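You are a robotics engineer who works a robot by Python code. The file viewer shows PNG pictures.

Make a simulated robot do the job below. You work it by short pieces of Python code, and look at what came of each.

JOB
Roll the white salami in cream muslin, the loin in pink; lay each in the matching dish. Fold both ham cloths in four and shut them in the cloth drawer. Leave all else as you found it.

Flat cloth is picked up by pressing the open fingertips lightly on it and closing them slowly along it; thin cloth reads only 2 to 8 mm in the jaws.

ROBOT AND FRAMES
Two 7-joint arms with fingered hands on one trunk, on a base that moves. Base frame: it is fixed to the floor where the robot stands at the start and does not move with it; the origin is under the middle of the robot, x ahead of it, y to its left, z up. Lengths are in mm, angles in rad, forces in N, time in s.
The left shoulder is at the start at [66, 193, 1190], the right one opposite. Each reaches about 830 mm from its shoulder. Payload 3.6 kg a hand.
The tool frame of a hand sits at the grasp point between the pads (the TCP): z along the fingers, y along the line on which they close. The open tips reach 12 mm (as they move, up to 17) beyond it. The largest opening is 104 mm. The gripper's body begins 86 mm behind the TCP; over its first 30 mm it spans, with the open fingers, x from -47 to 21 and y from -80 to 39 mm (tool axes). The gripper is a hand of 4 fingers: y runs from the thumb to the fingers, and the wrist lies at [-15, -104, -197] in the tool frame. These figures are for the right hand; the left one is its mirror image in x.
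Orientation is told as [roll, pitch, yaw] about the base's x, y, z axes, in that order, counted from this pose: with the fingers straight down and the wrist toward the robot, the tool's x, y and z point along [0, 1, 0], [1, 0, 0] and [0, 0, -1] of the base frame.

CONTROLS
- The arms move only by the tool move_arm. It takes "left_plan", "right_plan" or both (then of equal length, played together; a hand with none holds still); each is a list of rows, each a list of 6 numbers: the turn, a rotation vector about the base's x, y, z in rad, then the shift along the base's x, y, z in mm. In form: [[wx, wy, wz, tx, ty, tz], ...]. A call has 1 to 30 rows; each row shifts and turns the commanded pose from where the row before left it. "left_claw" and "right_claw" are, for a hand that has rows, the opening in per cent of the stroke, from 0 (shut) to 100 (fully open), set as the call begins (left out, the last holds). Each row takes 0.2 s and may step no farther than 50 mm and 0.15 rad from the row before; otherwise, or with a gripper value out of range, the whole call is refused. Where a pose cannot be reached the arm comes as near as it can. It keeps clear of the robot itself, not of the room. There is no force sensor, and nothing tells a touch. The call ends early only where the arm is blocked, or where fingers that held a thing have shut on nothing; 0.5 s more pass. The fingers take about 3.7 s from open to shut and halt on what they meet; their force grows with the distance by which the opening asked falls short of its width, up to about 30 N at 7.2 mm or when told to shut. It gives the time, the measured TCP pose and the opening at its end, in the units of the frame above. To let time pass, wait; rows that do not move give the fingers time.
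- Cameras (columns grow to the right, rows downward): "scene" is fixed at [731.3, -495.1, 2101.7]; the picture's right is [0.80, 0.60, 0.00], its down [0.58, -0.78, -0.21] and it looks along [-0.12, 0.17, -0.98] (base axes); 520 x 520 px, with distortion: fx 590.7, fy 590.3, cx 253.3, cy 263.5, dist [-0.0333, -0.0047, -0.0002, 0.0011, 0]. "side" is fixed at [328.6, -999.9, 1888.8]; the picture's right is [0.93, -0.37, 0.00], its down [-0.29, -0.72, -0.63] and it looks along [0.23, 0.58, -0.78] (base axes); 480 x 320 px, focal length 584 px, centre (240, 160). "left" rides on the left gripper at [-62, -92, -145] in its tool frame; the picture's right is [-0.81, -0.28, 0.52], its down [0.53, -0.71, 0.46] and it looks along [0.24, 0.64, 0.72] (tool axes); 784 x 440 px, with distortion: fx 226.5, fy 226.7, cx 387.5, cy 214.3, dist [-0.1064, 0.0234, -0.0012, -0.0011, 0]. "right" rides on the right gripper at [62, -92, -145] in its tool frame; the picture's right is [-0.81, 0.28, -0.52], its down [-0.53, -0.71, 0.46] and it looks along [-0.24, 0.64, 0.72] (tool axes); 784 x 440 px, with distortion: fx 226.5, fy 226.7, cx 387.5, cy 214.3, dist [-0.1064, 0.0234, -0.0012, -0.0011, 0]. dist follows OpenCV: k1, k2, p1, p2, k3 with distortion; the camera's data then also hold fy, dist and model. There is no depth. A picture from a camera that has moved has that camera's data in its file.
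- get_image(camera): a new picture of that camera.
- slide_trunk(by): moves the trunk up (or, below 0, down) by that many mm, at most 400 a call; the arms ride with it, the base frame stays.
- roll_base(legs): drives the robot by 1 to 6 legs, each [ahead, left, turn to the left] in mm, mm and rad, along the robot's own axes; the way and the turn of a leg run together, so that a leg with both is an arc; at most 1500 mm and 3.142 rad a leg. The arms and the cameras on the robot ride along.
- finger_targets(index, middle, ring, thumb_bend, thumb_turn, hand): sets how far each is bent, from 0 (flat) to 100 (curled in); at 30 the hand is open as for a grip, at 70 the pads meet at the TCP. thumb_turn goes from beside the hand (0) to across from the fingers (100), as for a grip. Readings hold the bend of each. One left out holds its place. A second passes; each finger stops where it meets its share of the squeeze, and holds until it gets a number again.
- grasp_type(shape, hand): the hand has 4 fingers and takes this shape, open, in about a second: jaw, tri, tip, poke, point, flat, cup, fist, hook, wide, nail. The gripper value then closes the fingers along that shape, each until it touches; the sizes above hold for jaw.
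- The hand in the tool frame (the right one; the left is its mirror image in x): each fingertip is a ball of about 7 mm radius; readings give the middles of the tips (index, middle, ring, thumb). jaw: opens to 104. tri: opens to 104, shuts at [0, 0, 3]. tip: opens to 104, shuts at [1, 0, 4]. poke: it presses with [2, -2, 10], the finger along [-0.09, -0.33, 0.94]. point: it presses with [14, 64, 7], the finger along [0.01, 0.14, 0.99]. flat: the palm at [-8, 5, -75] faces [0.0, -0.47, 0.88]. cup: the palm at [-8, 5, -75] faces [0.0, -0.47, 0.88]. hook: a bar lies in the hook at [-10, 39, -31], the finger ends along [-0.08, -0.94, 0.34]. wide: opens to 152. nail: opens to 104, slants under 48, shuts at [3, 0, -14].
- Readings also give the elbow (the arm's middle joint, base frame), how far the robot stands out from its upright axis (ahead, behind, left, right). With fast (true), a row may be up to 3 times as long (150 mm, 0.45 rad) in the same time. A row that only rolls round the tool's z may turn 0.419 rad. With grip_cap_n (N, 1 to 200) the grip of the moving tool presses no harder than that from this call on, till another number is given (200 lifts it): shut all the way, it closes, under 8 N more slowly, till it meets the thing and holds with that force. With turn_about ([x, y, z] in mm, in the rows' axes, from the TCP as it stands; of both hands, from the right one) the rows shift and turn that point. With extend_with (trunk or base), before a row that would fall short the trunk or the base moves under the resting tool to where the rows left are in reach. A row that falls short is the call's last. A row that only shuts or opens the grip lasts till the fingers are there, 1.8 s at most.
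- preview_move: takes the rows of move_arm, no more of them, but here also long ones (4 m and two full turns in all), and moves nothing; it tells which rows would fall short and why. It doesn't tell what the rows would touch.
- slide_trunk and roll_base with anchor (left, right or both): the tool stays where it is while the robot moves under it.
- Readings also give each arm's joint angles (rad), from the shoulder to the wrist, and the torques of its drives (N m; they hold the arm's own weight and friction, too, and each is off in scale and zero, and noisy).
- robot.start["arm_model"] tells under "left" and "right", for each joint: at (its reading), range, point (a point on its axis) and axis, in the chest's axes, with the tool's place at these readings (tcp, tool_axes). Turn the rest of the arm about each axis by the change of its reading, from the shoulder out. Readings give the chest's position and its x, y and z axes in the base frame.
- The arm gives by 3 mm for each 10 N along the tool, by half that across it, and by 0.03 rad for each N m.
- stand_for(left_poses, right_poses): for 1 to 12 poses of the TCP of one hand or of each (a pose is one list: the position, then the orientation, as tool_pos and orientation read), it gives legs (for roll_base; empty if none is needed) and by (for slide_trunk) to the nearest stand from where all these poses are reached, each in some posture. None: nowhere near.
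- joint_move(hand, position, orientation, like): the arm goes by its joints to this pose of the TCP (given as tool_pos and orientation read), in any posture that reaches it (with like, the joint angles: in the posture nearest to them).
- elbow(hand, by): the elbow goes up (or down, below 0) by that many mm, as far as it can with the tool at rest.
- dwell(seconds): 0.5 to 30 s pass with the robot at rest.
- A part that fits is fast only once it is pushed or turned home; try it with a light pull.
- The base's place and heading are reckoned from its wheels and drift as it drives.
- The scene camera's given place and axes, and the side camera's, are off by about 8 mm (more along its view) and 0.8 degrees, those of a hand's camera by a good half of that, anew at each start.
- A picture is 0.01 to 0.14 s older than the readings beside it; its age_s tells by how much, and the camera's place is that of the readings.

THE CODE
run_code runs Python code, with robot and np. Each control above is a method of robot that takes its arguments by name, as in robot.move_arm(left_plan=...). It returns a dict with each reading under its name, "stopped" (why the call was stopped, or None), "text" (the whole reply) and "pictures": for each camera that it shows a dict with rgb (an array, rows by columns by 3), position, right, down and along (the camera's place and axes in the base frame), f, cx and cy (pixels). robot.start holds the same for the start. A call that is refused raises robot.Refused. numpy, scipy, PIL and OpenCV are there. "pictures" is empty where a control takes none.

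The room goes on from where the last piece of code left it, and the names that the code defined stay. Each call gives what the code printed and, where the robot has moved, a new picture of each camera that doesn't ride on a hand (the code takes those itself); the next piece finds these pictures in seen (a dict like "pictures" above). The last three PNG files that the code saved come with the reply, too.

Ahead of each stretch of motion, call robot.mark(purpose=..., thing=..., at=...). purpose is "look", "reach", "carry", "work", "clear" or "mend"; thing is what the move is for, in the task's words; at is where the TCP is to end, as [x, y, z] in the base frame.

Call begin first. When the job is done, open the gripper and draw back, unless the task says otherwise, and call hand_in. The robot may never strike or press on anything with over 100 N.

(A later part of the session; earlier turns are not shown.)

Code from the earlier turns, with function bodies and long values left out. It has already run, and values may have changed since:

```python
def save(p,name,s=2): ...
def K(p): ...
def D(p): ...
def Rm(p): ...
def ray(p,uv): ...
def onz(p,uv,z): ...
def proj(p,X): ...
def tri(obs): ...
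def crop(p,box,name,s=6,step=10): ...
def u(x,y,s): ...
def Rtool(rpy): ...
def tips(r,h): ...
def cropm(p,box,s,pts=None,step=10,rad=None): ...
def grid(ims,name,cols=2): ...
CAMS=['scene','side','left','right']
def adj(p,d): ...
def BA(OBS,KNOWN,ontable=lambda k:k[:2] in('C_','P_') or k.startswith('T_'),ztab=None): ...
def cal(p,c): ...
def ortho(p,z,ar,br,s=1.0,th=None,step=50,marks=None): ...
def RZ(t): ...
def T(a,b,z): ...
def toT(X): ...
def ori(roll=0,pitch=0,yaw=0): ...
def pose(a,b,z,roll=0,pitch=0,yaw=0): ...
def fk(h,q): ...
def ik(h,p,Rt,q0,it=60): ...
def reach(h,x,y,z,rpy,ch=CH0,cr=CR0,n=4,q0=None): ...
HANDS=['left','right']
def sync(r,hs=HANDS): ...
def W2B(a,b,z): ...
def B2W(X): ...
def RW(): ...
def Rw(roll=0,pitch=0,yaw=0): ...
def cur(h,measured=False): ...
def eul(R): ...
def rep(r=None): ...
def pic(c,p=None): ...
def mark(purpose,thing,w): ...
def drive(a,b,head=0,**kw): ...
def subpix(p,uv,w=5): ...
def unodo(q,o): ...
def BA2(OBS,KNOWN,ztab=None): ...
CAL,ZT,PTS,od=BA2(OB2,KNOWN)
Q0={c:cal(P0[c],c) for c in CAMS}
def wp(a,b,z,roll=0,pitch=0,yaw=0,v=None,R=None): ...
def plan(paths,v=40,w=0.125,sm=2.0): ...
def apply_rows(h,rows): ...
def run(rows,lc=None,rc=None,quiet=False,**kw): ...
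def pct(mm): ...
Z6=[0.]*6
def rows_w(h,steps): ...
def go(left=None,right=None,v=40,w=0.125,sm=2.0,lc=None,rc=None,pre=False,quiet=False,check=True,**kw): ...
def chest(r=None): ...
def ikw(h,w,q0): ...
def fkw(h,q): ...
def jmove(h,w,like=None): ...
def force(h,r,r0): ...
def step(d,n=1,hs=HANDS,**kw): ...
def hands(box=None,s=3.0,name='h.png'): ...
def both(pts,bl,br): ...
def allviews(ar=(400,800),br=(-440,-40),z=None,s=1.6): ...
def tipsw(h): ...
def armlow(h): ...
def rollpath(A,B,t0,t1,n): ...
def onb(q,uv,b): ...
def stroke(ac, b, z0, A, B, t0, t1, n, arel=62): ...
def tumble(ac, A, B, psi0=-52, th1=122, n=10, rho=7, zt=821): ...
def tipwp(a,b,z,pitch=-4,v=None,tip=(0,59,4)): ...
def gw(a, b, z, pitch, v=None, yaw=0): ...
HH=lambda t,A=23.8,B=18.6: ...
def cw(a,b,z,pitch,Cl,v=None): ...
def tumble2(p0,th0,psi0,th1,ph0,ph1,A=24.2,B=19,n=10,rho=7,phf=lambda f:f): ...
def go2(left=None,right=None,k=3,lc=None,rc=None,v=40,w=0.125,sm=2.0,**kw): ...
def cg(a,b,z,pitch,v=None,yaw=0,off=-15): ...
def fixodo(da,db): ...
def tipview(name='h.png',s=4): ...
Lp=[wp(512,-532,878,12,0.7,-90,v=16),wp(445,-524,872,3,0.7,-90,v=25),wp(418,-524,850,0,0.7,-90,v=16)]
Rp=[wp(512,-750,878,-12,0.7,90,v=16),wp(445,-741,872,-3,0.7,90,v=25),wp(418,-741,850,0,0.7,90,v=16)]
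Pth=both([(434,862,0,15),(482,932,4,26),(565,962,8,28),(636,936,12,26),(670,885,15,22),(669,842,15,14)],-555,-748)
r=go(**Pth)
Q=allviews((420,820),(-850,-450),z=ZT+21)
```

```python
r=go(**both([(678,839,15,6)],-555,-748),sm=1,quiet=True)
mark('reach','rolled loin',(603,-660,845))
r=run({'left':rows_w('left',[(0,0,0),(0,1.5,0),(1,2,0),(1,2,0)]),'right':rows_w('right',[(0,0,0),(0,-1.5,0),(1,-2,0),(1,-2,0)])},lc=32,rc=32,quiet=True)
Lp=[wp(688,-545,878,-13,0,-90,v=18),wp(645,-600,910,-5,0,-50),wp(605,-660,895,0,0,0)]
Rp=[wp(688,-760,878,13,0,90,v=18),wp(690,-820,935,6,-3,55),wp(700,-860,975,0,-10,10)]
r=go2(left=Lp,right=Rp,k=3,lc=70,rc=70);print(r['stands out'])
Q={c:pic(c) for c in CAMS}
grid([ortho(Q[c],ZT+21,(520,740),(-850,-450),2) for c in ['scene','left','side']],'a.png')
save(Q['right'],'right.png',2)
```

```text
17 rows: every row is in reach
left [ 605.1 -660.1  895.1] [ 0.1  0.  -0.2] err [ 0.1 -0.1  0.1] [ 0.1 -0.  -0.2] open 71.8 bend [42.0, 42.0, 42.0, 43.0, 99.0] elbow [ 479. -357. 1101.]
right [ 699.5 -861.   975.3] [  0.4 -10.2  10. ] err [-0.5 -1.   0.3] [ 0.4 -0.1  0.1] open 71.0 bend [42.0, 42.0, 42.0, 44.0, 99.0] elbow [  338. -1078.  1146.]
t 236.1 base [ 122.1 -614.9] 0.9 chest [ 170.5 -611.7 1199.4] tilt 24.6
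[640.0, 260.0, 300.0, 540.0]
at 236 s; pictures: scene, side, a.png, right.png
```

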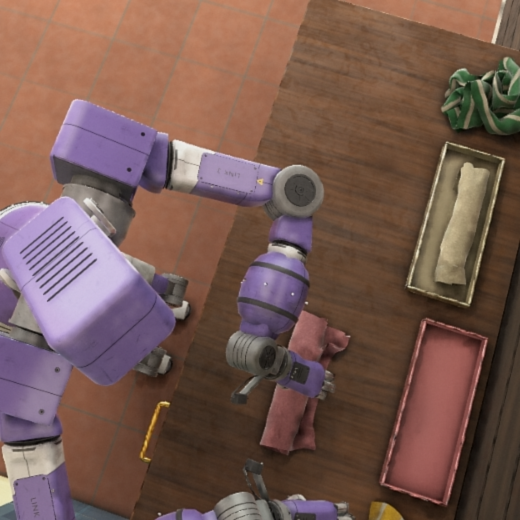

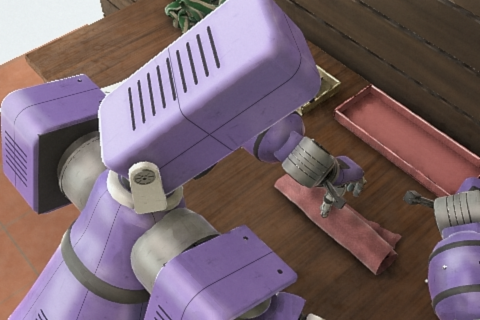

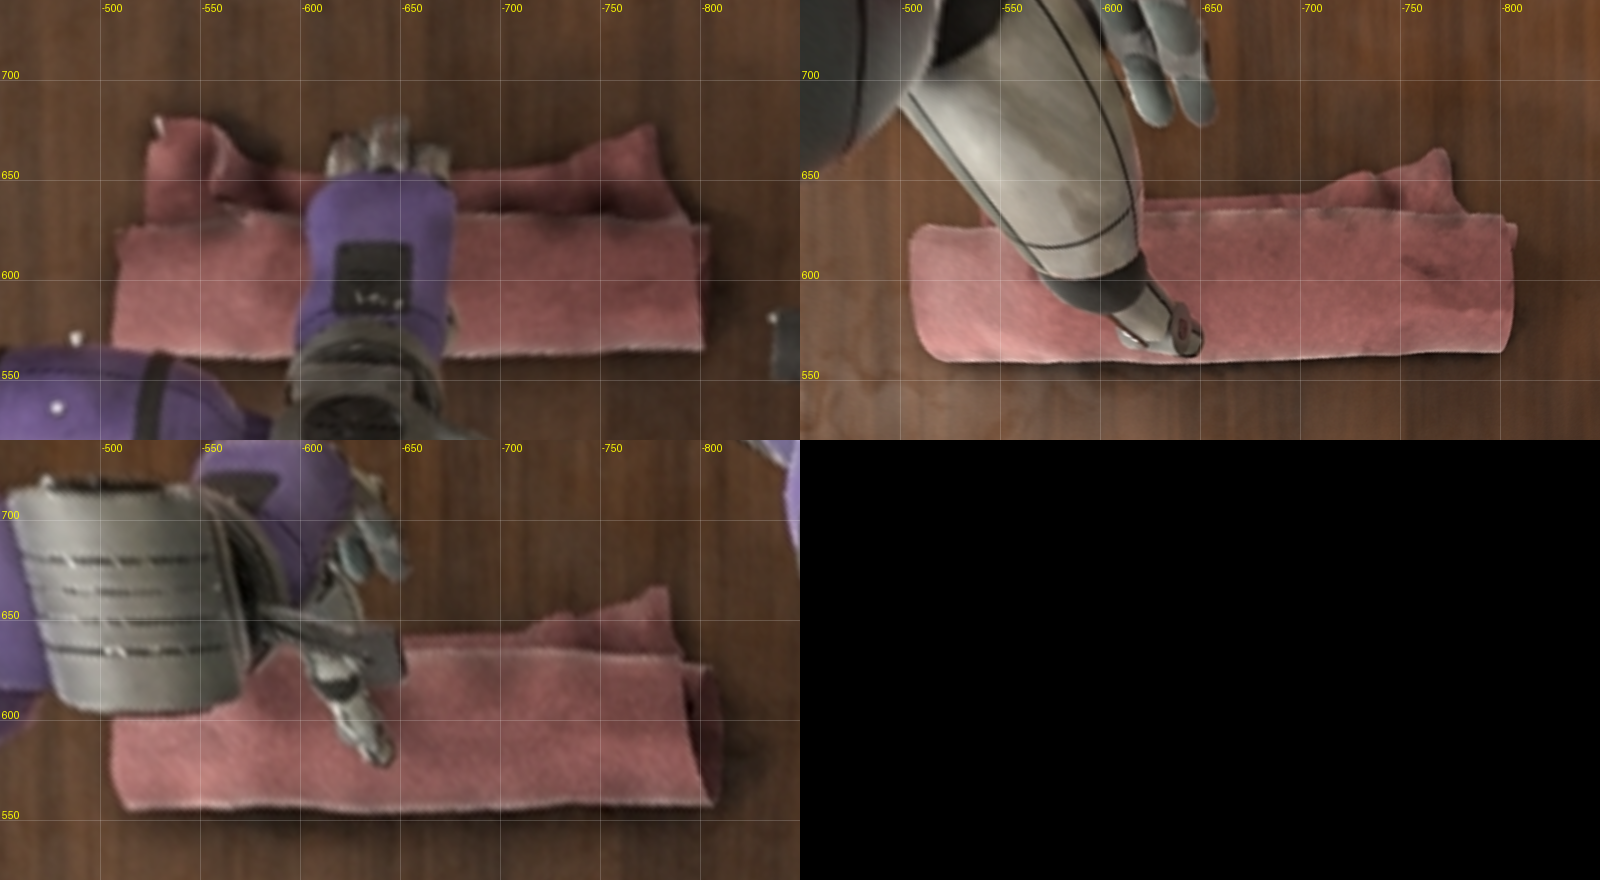

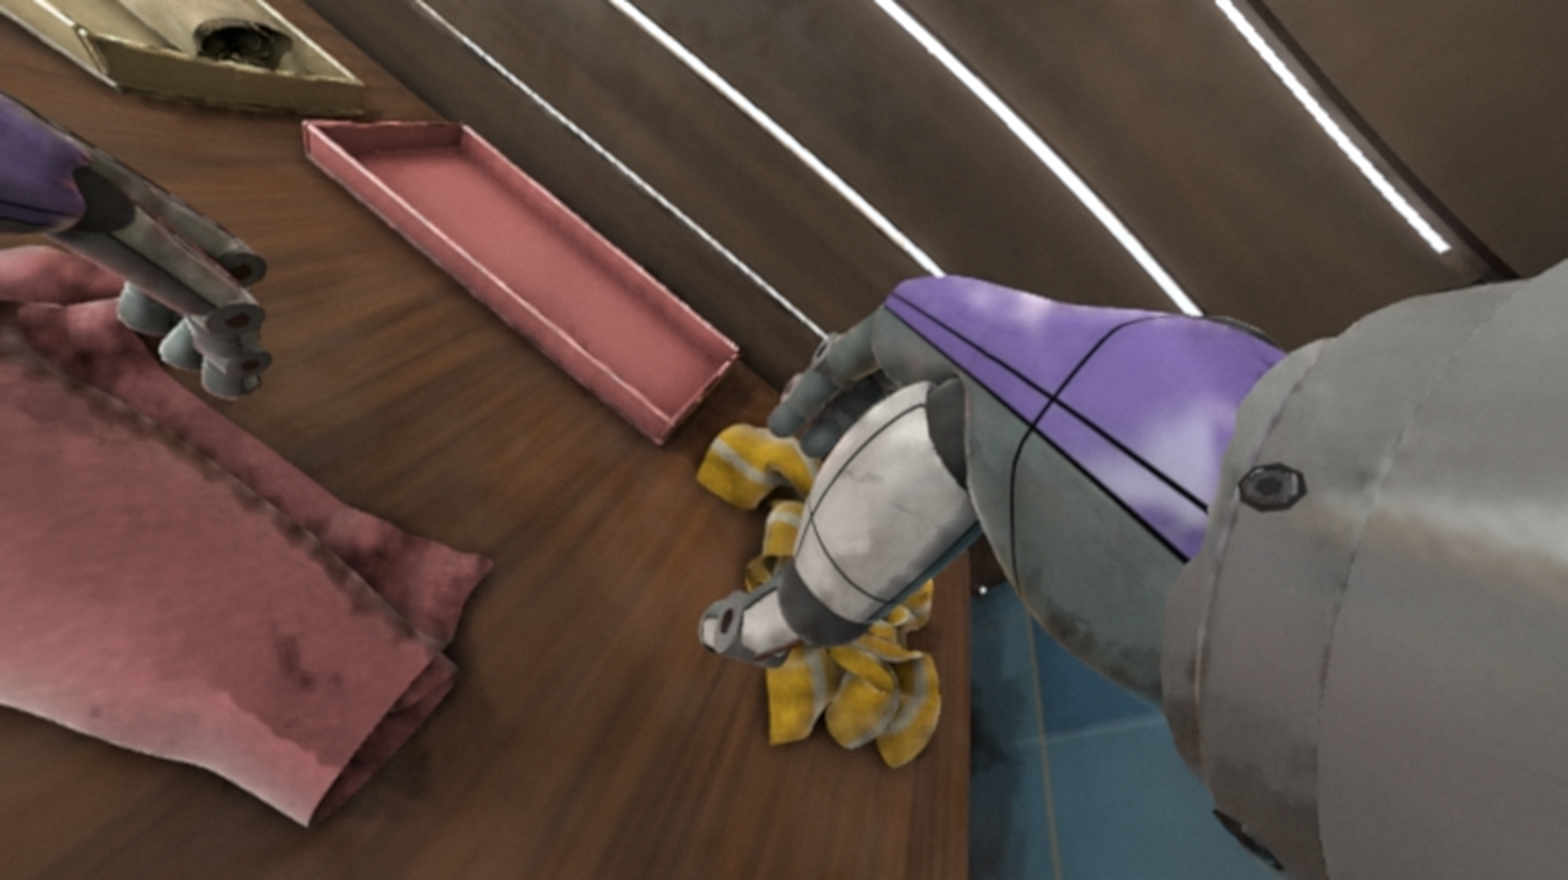

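```python
r0=go(left=[gw(599,-659,880,-6,v=16),gw(599,-659,841,-8,v=13)],lc=77,quiet=True)
r=run({'left':[Z6]*6},lc=0,grip_cap_n=22);print(tipsw('left'),r['left_fingertips'],force('left',r,r0))
ft=np.array(r['left_fingertips']);offL=(ft[:2,1].mean()+ft[3,1])/2;print(offL)
Q={c:pic(c) for c in HANDS};save(Q['left'],'left.png',1.6)
```

```text
left [ 598.8 -659.3  845.9] [ 0.1 -7.8 -0.1] err [ 0.3 -0.3  1.4] [ 0.1  0.2 -0.1] open 51.0 bend [57.0, 57.0, 59.0, 46.0, 99.0] elbow [ 468. -358. 1072.]
right [ 699.3 -861.   975.4] [  0.3 -10.1  10. ] err [-0.7 -1.   0.4] [ 0.3 -0.   0.1] open 71.0 bend [42.0, 42.0, 42.0, 44.0, 99.0] elbow [  338. -1078.  1147.]
t 241.4 base [ 122.1 -614.9] 0.9 chest [ 169.9 -611.6 1200.3] tilt 24.5
[[ 623.8 -665.7  846.1]
 [ 623.8 -648.3  845.9]
 [ 620.7 -631.4  848.5]
 [ 554.6 -661.7  836.4]] [[-6.3, 24.8, 3.2], [11.1, 24.7, 3.4], [28.0, 22.0, 0.4], [-2.5, -45.1, 3.4]] [0.6 0.1 2.9]
-10.175
at 242 s; pictures: scene, side, left.png
```

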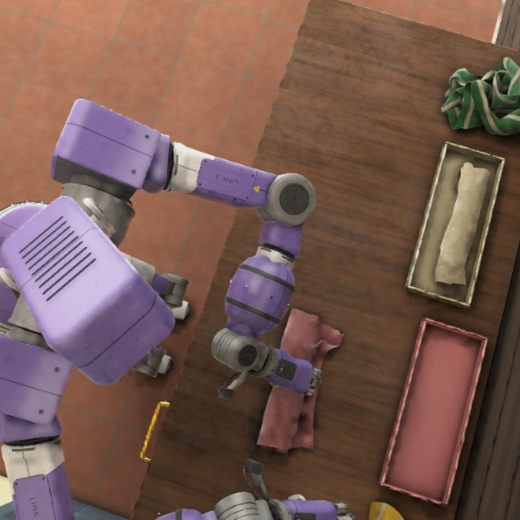

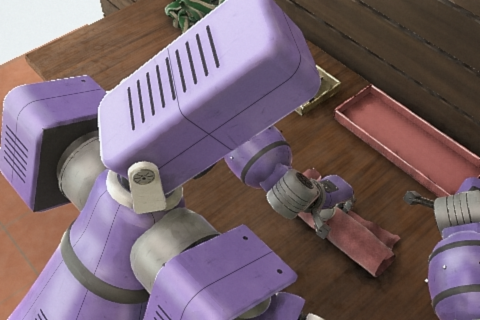

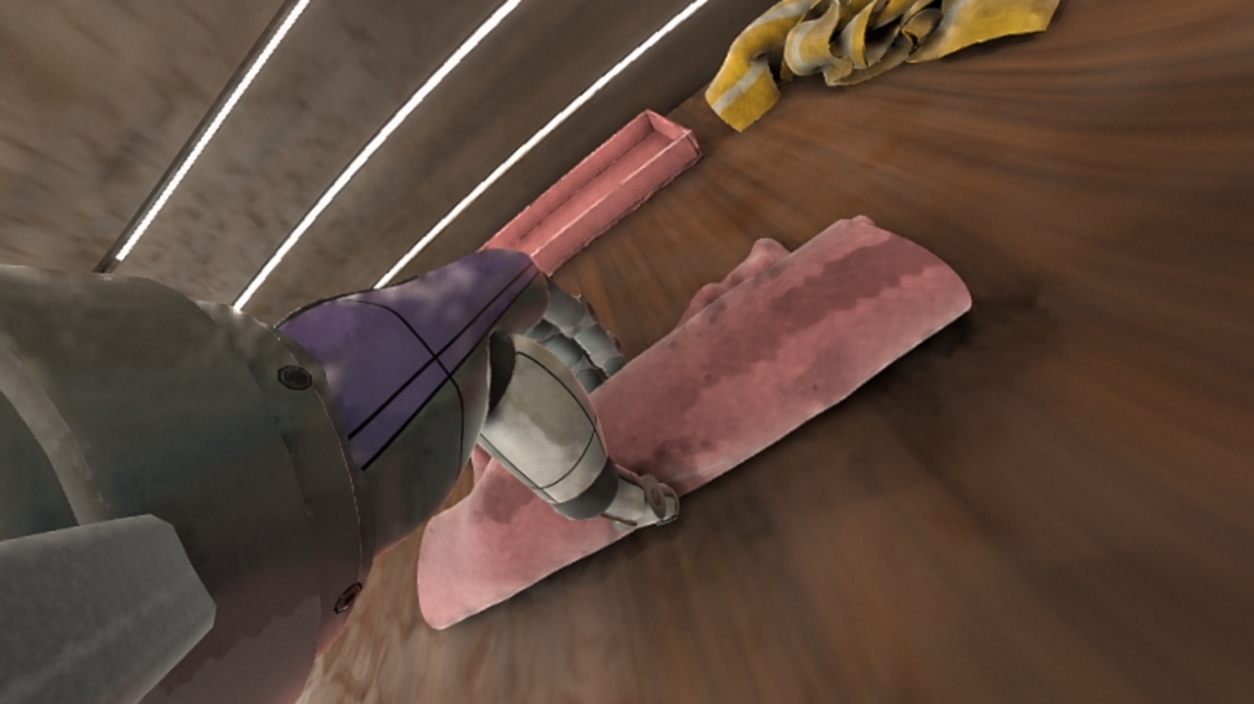

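```python
mark('carry','rolled loin',(900,-626,850))
r=go(left=[cg(592,-659,880,-8,v=14,off=-10),cg(640,-645,925,-10,v=28,off=-10)],quiet=True)
r=drive(190,-615,0.9)
r=go(left=[cg(858,-625,915,-14,v=28,off=-10)]);print(tipsw('left'))
Q={c:pic(c) for c in CAMS}
save(Q['right'],'right.png',2);save(Q['left'],'left.png',1.6)
grid([ortho(Q['scene'],915,(760,1000),(-850,-400),1.8),cropm(Q['side'],(320,60,480,220),5,step=20)],'a.png')
```

```text
left [ 720.9 -643.3  929.5] [  0.1 -10.1   0.1] err [0. 0. 0.] [0. 0. 0.] open 50.5 bend [57.0, 57.0, 58.0, 47.0, 98.0] elbow [ 551. -342. 1121.]
right [ 771.  -859.4  974.7] [  0.3 -10.1  10.1] err [0. 0. 0.] [0. 0. 0.] open 71.0 bend [42.0, 42.0, 42.0, 44.0, 99.0] elbow [  409. -1076.  1146.]
t 247.8 base [ 193.  -611.1] 1.2 chest [ 241.7 -611.  1199.3] tilt 24.6
left [ 866.7 -625.5  921.1] [ -0.1 -13.9   0. ] err [-0.2 -0.5  0.3] [-0.1  0.1 -0. ] open 50.5 bend [57.0, 57.0, 58.0, 47.0, 98.0] elbow [ 558. -372. 1125.]
right [ 770.2 -859.6  975. ] [  0.3 -10.1  10.1] err [-0.8 -0.2  0.3] [0. 0. 0.] open 71.0 bend [42.0, 42.0, 42.0, 44.0, 99.0] elbow [  409. -1076.  1147.]
t 250.1 base [ 192.9 -611.1] 1.2 chest [ 240.5 -611.  1200.3] tilt 24.5
[[ 891.5 -631.8  924. ]
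 [ 891.5 -614.4  923.7]
 [ 889.4 -597.8  925.1]
 [ 823.8 -628.5  907.3]]
at 251 s; pictures: scene, side, right.png, left.png, a.png
```

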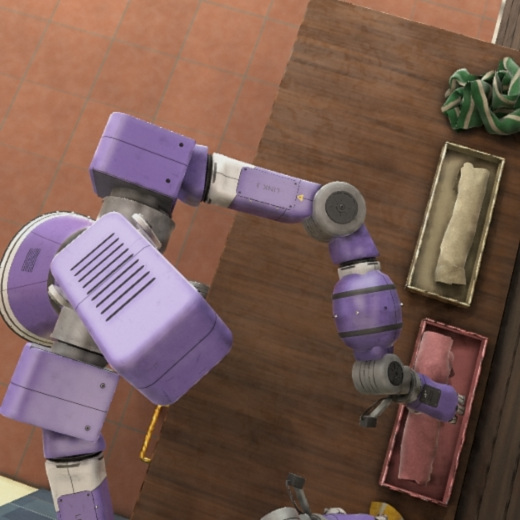

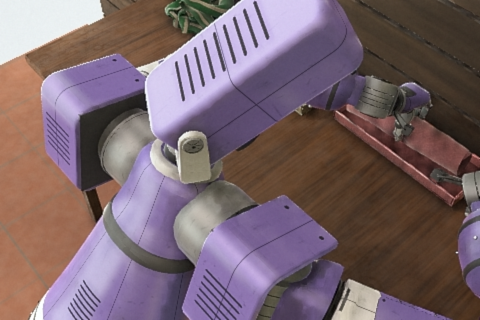

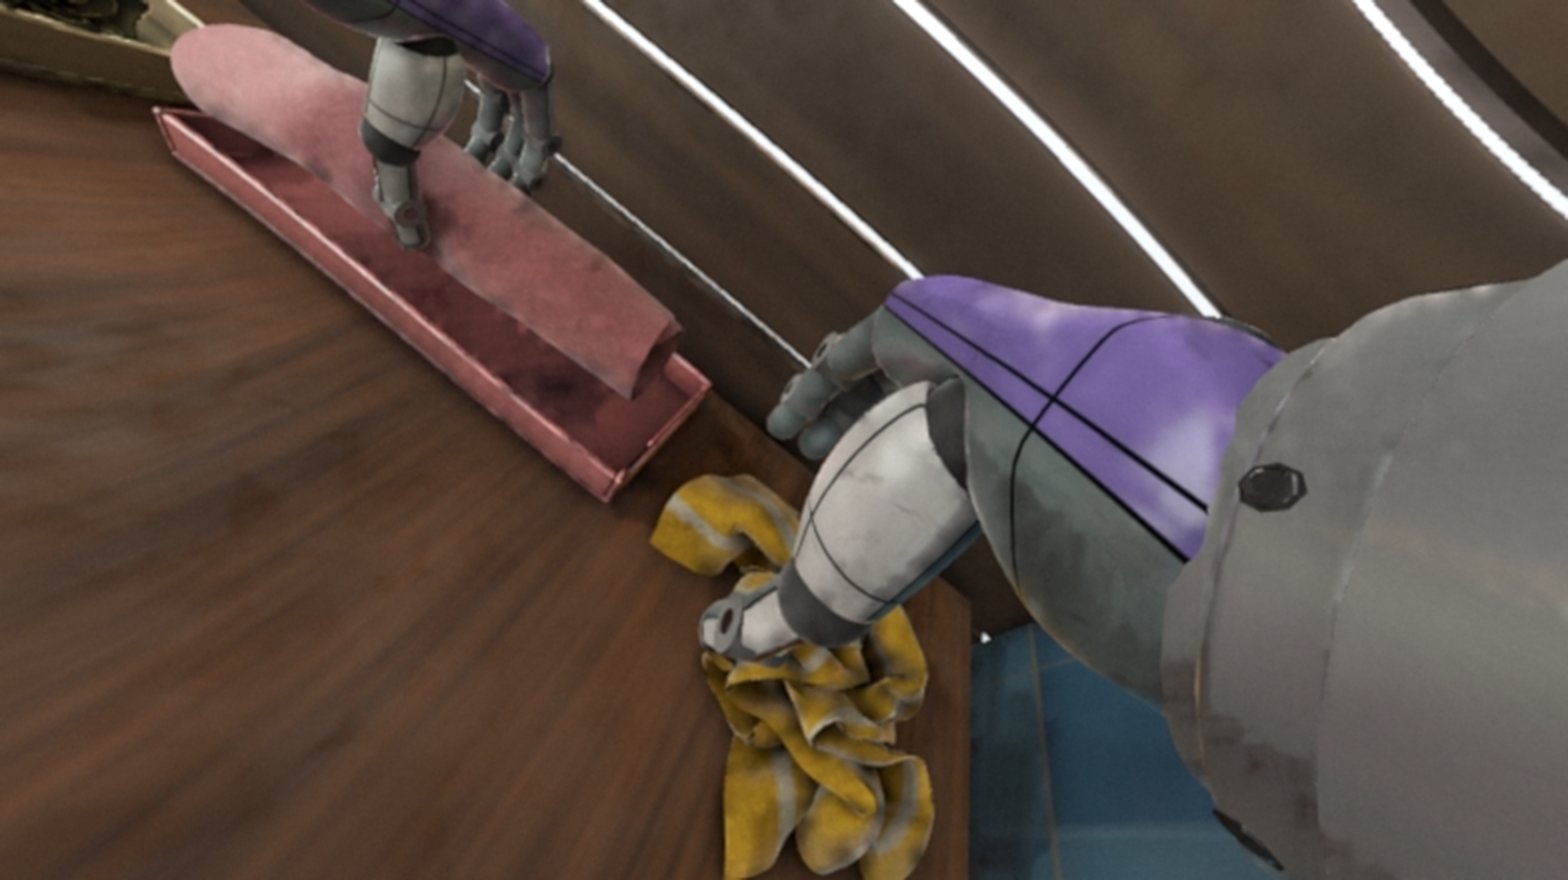

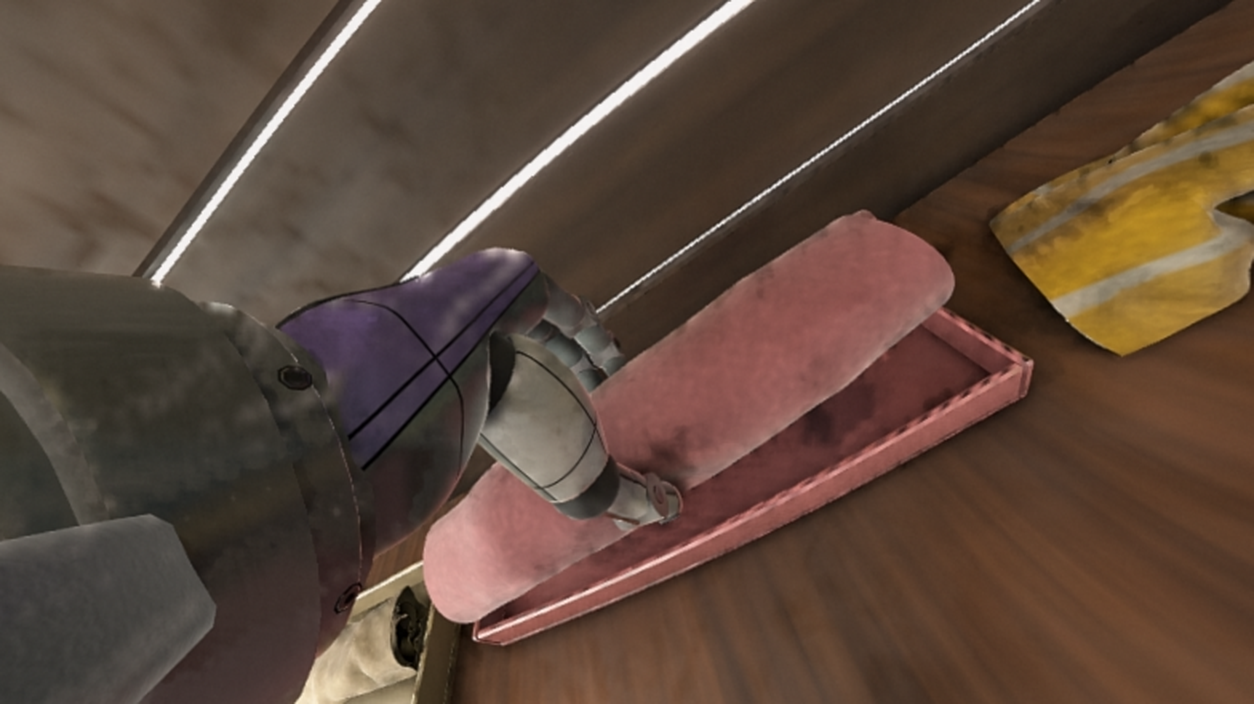

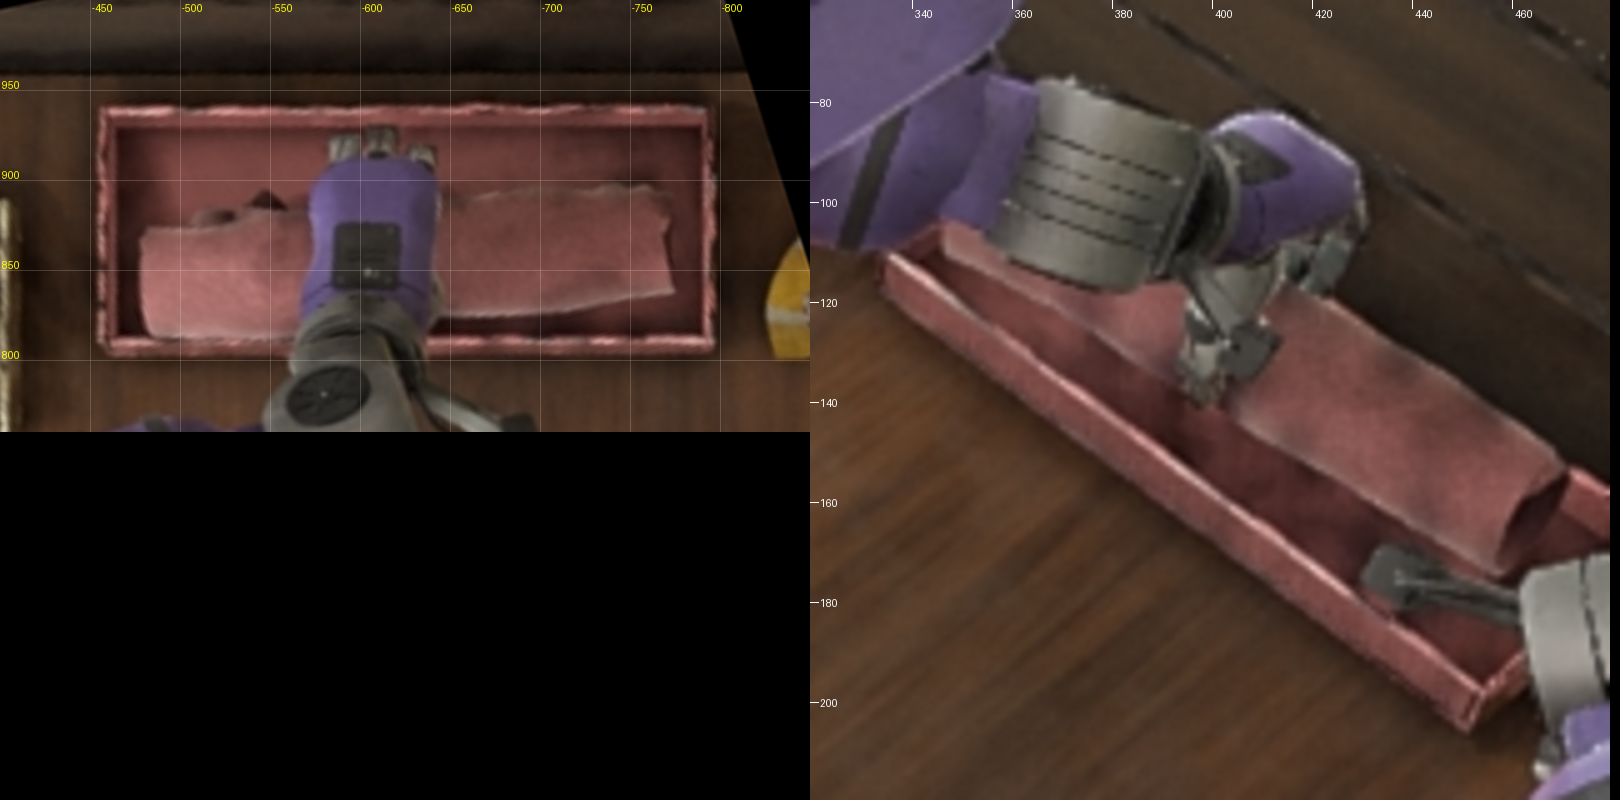

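```python
kw=dict(off=-10,yaw=-4.5)
Cp=[cg(854,-621,892,-14,v=12,**kw),cg(856,-621,874,-13,v=10,**kw),cg(888,-621,856,-6,v=10,**kw),cg(899,-621,846,-3,v=6,**kw)]
r=go(left=Cp);print(tipsw('left'))
Q={c:pic(c) for c in CAMS}
save(Q['left'],'left.png',1.6)
grid([ortho(Q['scene'],848,(760,1000),(-850,-400),1.8),cropm(Q['side'],(320,60,480,220),5,step=20)],'a.png')
```

```text
left [ 908.1 -622.   850.9] [ 0.  -3.2 -4.5] err [-0.7 -0.2  0.9] [-0.  -0.2  0. ] open 50.2 bend [57.0, 57.0, 58.0, 47.0, 98.0] elbow [ 555. -449. 1105.]
right [ 770.1 -859.4  975.2] [  0.3 -10.1  10.1] err [-0.9 -0.   0.5] [0. 0. 0.] open 71.0 bend [42.0, 42.0, 42.0, 44.0, 99.0] elbow [  409. -1076.  1147.]
t 258.3 base [ 192.9 -611.1] 1.2 chest [ 240.4 -610.9 1200.4] tilt 24.5
[[ 932.5 -630.2  849.1]
 [ 933.7 -612.9  848.9]
 [ 933.2 -596.2  850.7]
 [ 862.3 -622.3  845.2]]
at 260 s; pictures: scene, side, left.png, a.png
```

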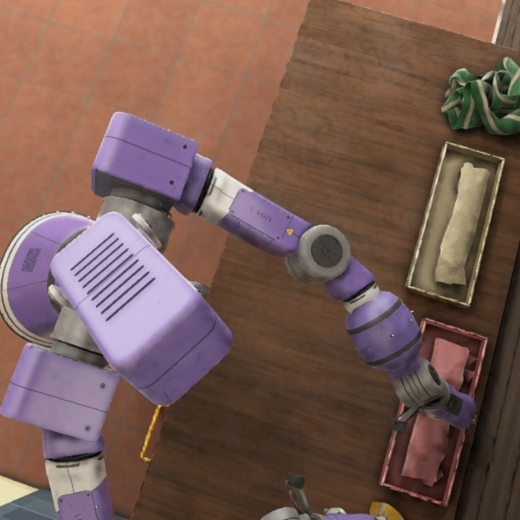

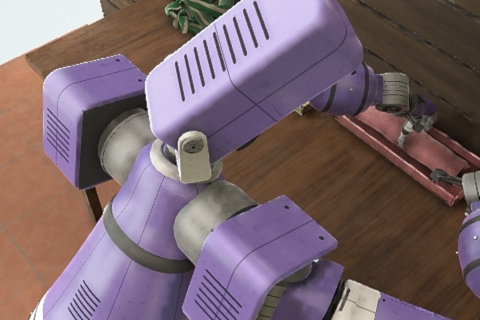

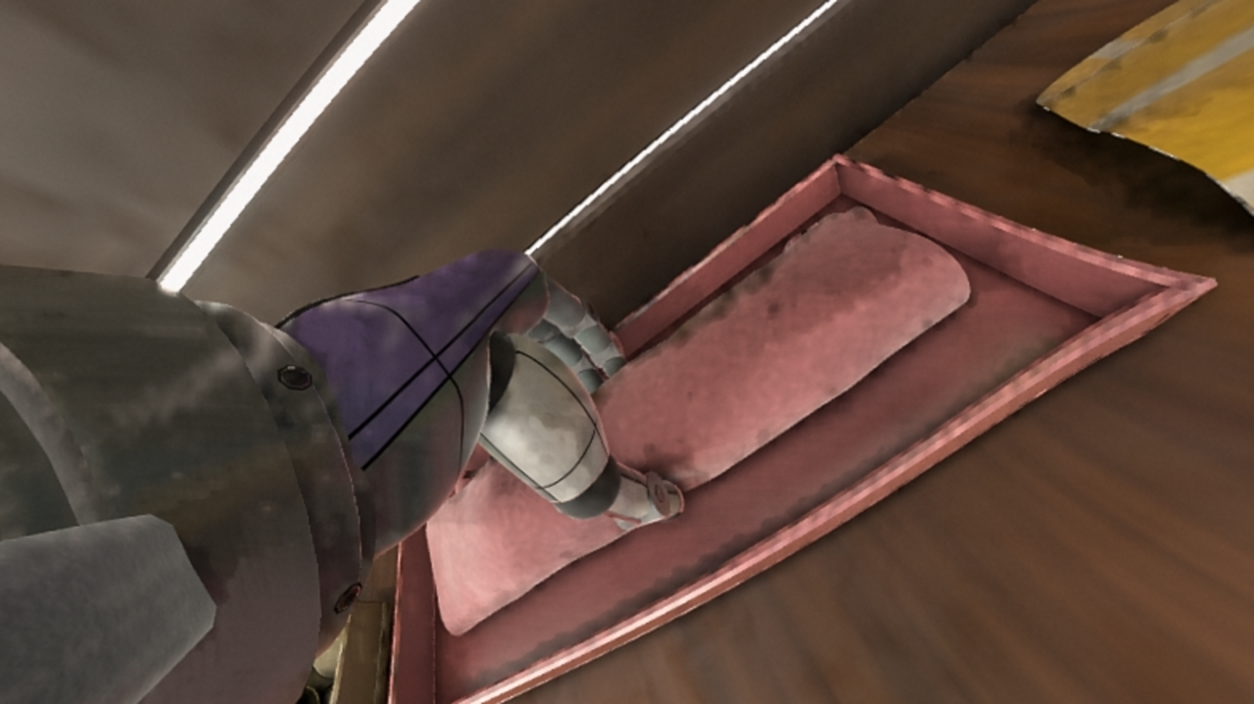

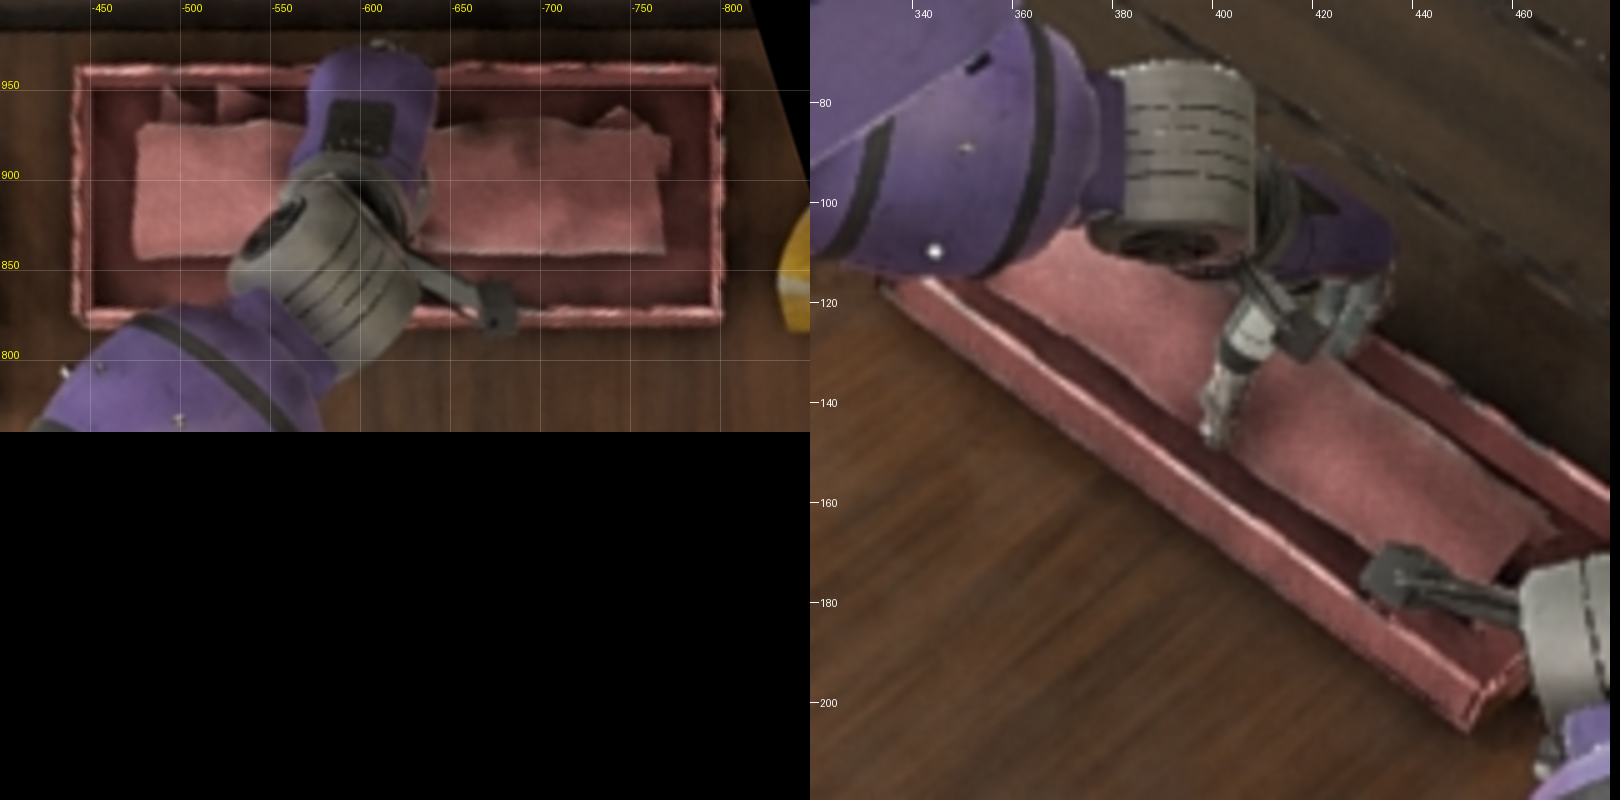

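```python
import inspect
rep()
```

```text
left [ 908.1 -622.   850.9] [ 0.  -3.2 -4.5] err [-0.7 -0.2  0.9] [-0.  -0.2  0. ] open 50.2 bend [57.0, 57.0, 58.0, 47.0, 98.0] elbow [ 555. -449. 1105.]
right [ 770.1 -859.4  975.2] [  0.3 -10.1  10.1] err [-0.9 -0.   0.5] [0. 0. 0.] open 71.0 bend [42.0, 42.0, 42.0, 44.0, 99.0] elbow [  409. -1076.  1147.]
t 258.3 base [ 192.9 -611.1] 1.2 chest [ 240.4 -610.9 1200.4] tilt 24.5
at 260 s; pictures: none, as the robot has not moved
```

```python
Q=allviews(ar=(330,1010),br=(-1100,300),z=825,s=0.75)
save(Q['scene'],'s.png',2)
```

```text
at 264 s; pictures: h.png, s.png
```

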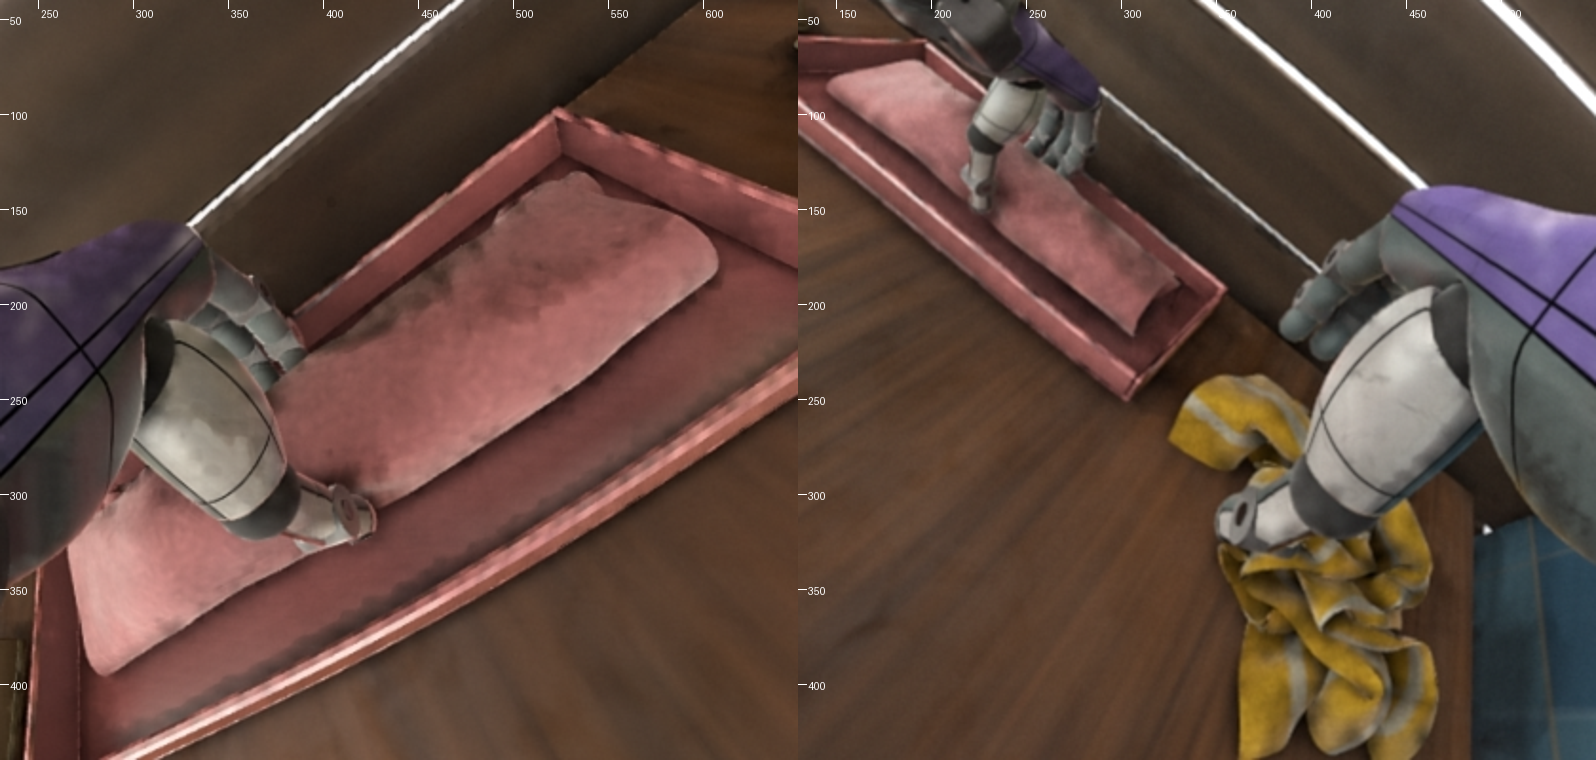

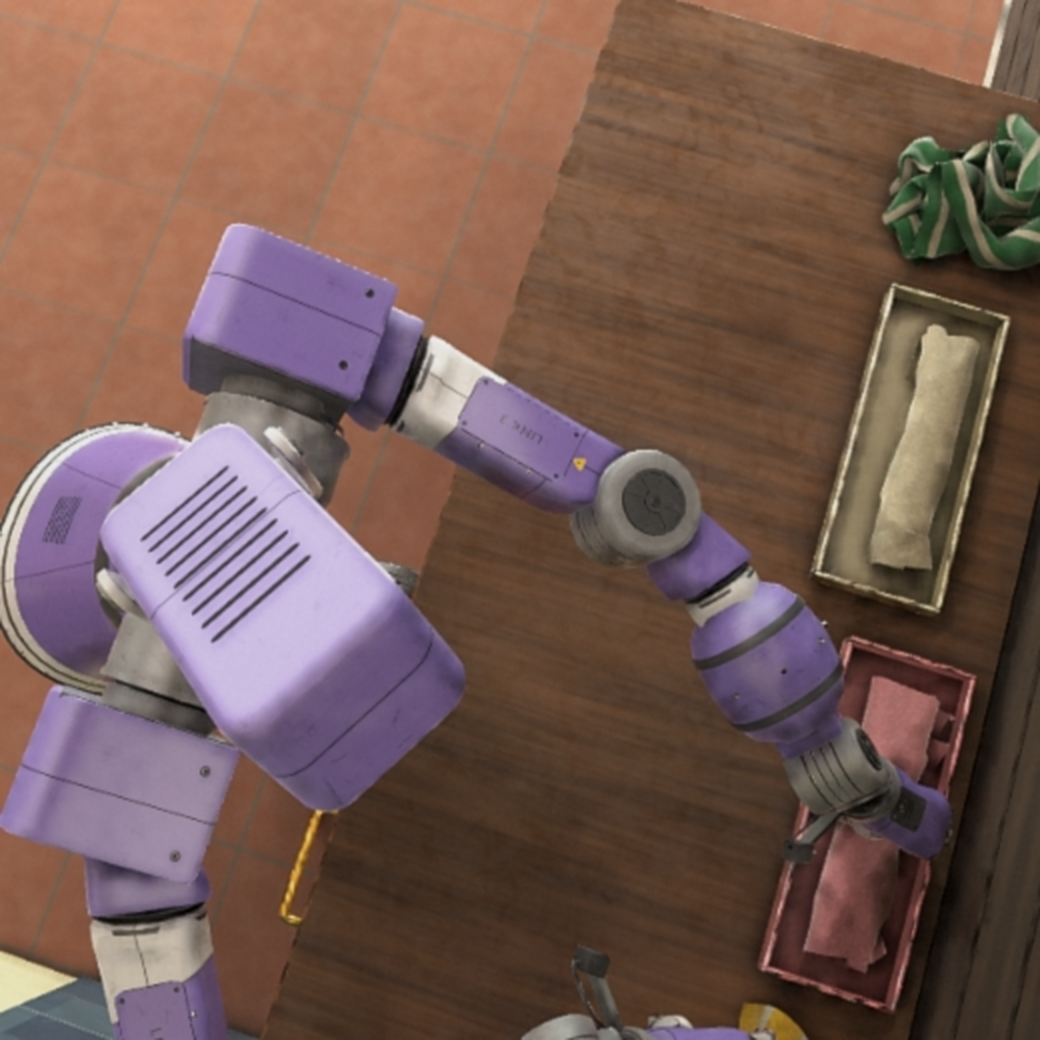

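```python
print(tipsw('left').round())
mark('clear','loin in pink muslin',(880,-610,960))
r=run({'left':rows_w('left',[(0,0,0),(-1.5,0,0),(-2,0,0.5),(-2,0,1),(-1,0,1),(0,0,1)])},lc=72)
print(tipsw('left').round())
Q=hands()
```

```text
[[ 932. -630.  849.]
 [ 934. -613.  849.]
 [ 933. -596.  851.]
 [ 862. -622.  845.]]
left [ 901.6 -622.3  854.6] [-0.1 -3.2 -4.5] err [-0.7 -0.6  1.1] [-0.1 -0.2  0. ] open 75.1 bend [42.0, 41.0, 41.0, 41.0, 99.0] elbow [ 556. -436. 1105.]
right [ 770.  -859.5  975.3] [  0.3 -10.1  10.1] err [-1.  -0.1  0.6] [0. 0. 0.] open 71.0 bend [42.0, 42.0, 42.0, 44.0, 99.0] elbow [  409. -1076.  1147.]
t 266.5 base [ 192.9 -611.1] 1.2 chest [ 240.1 -610.9 1200.4] tilt 24.5
[[ 946. -631.  853.]
 [ 948. -614.  854.]
 [ 948. -598.  857.]
 [ 856. -620.  849.]]
at 267 s; pictures: scene, side, h.png
```

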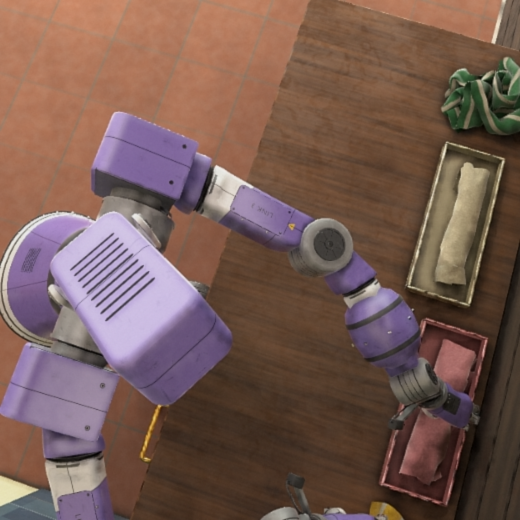

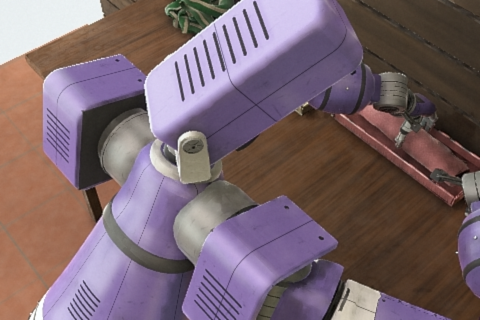

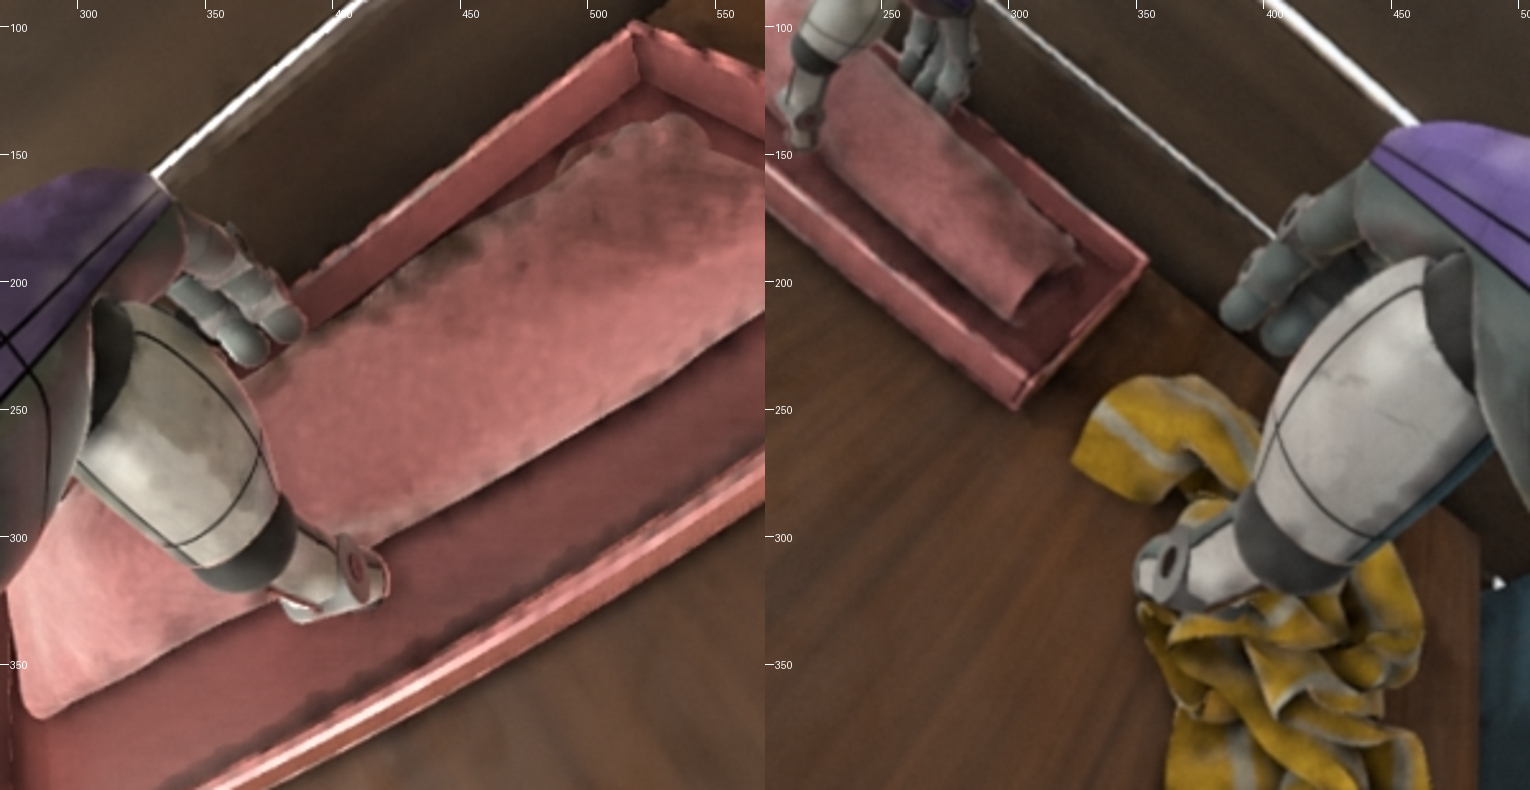

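```python
P1=pic('right');save(P1,'r.png',2)
ortho(P1,830,(600,1010),(-1160,-780),2.6).save('a.png')
for k in ['scene','side']:
    pass
grid([cropm(Q0['side'],(280,0,480,200),4,step=20),cropm(Q0['scene'],(340,420,520,520),4,step=20)],'b.png')
print(Q0.keys())
```

```text
dict_keys(['scene', 'side', 'left', 'right'])
at 267 s; pictures: r.png, a.png, b.png
```

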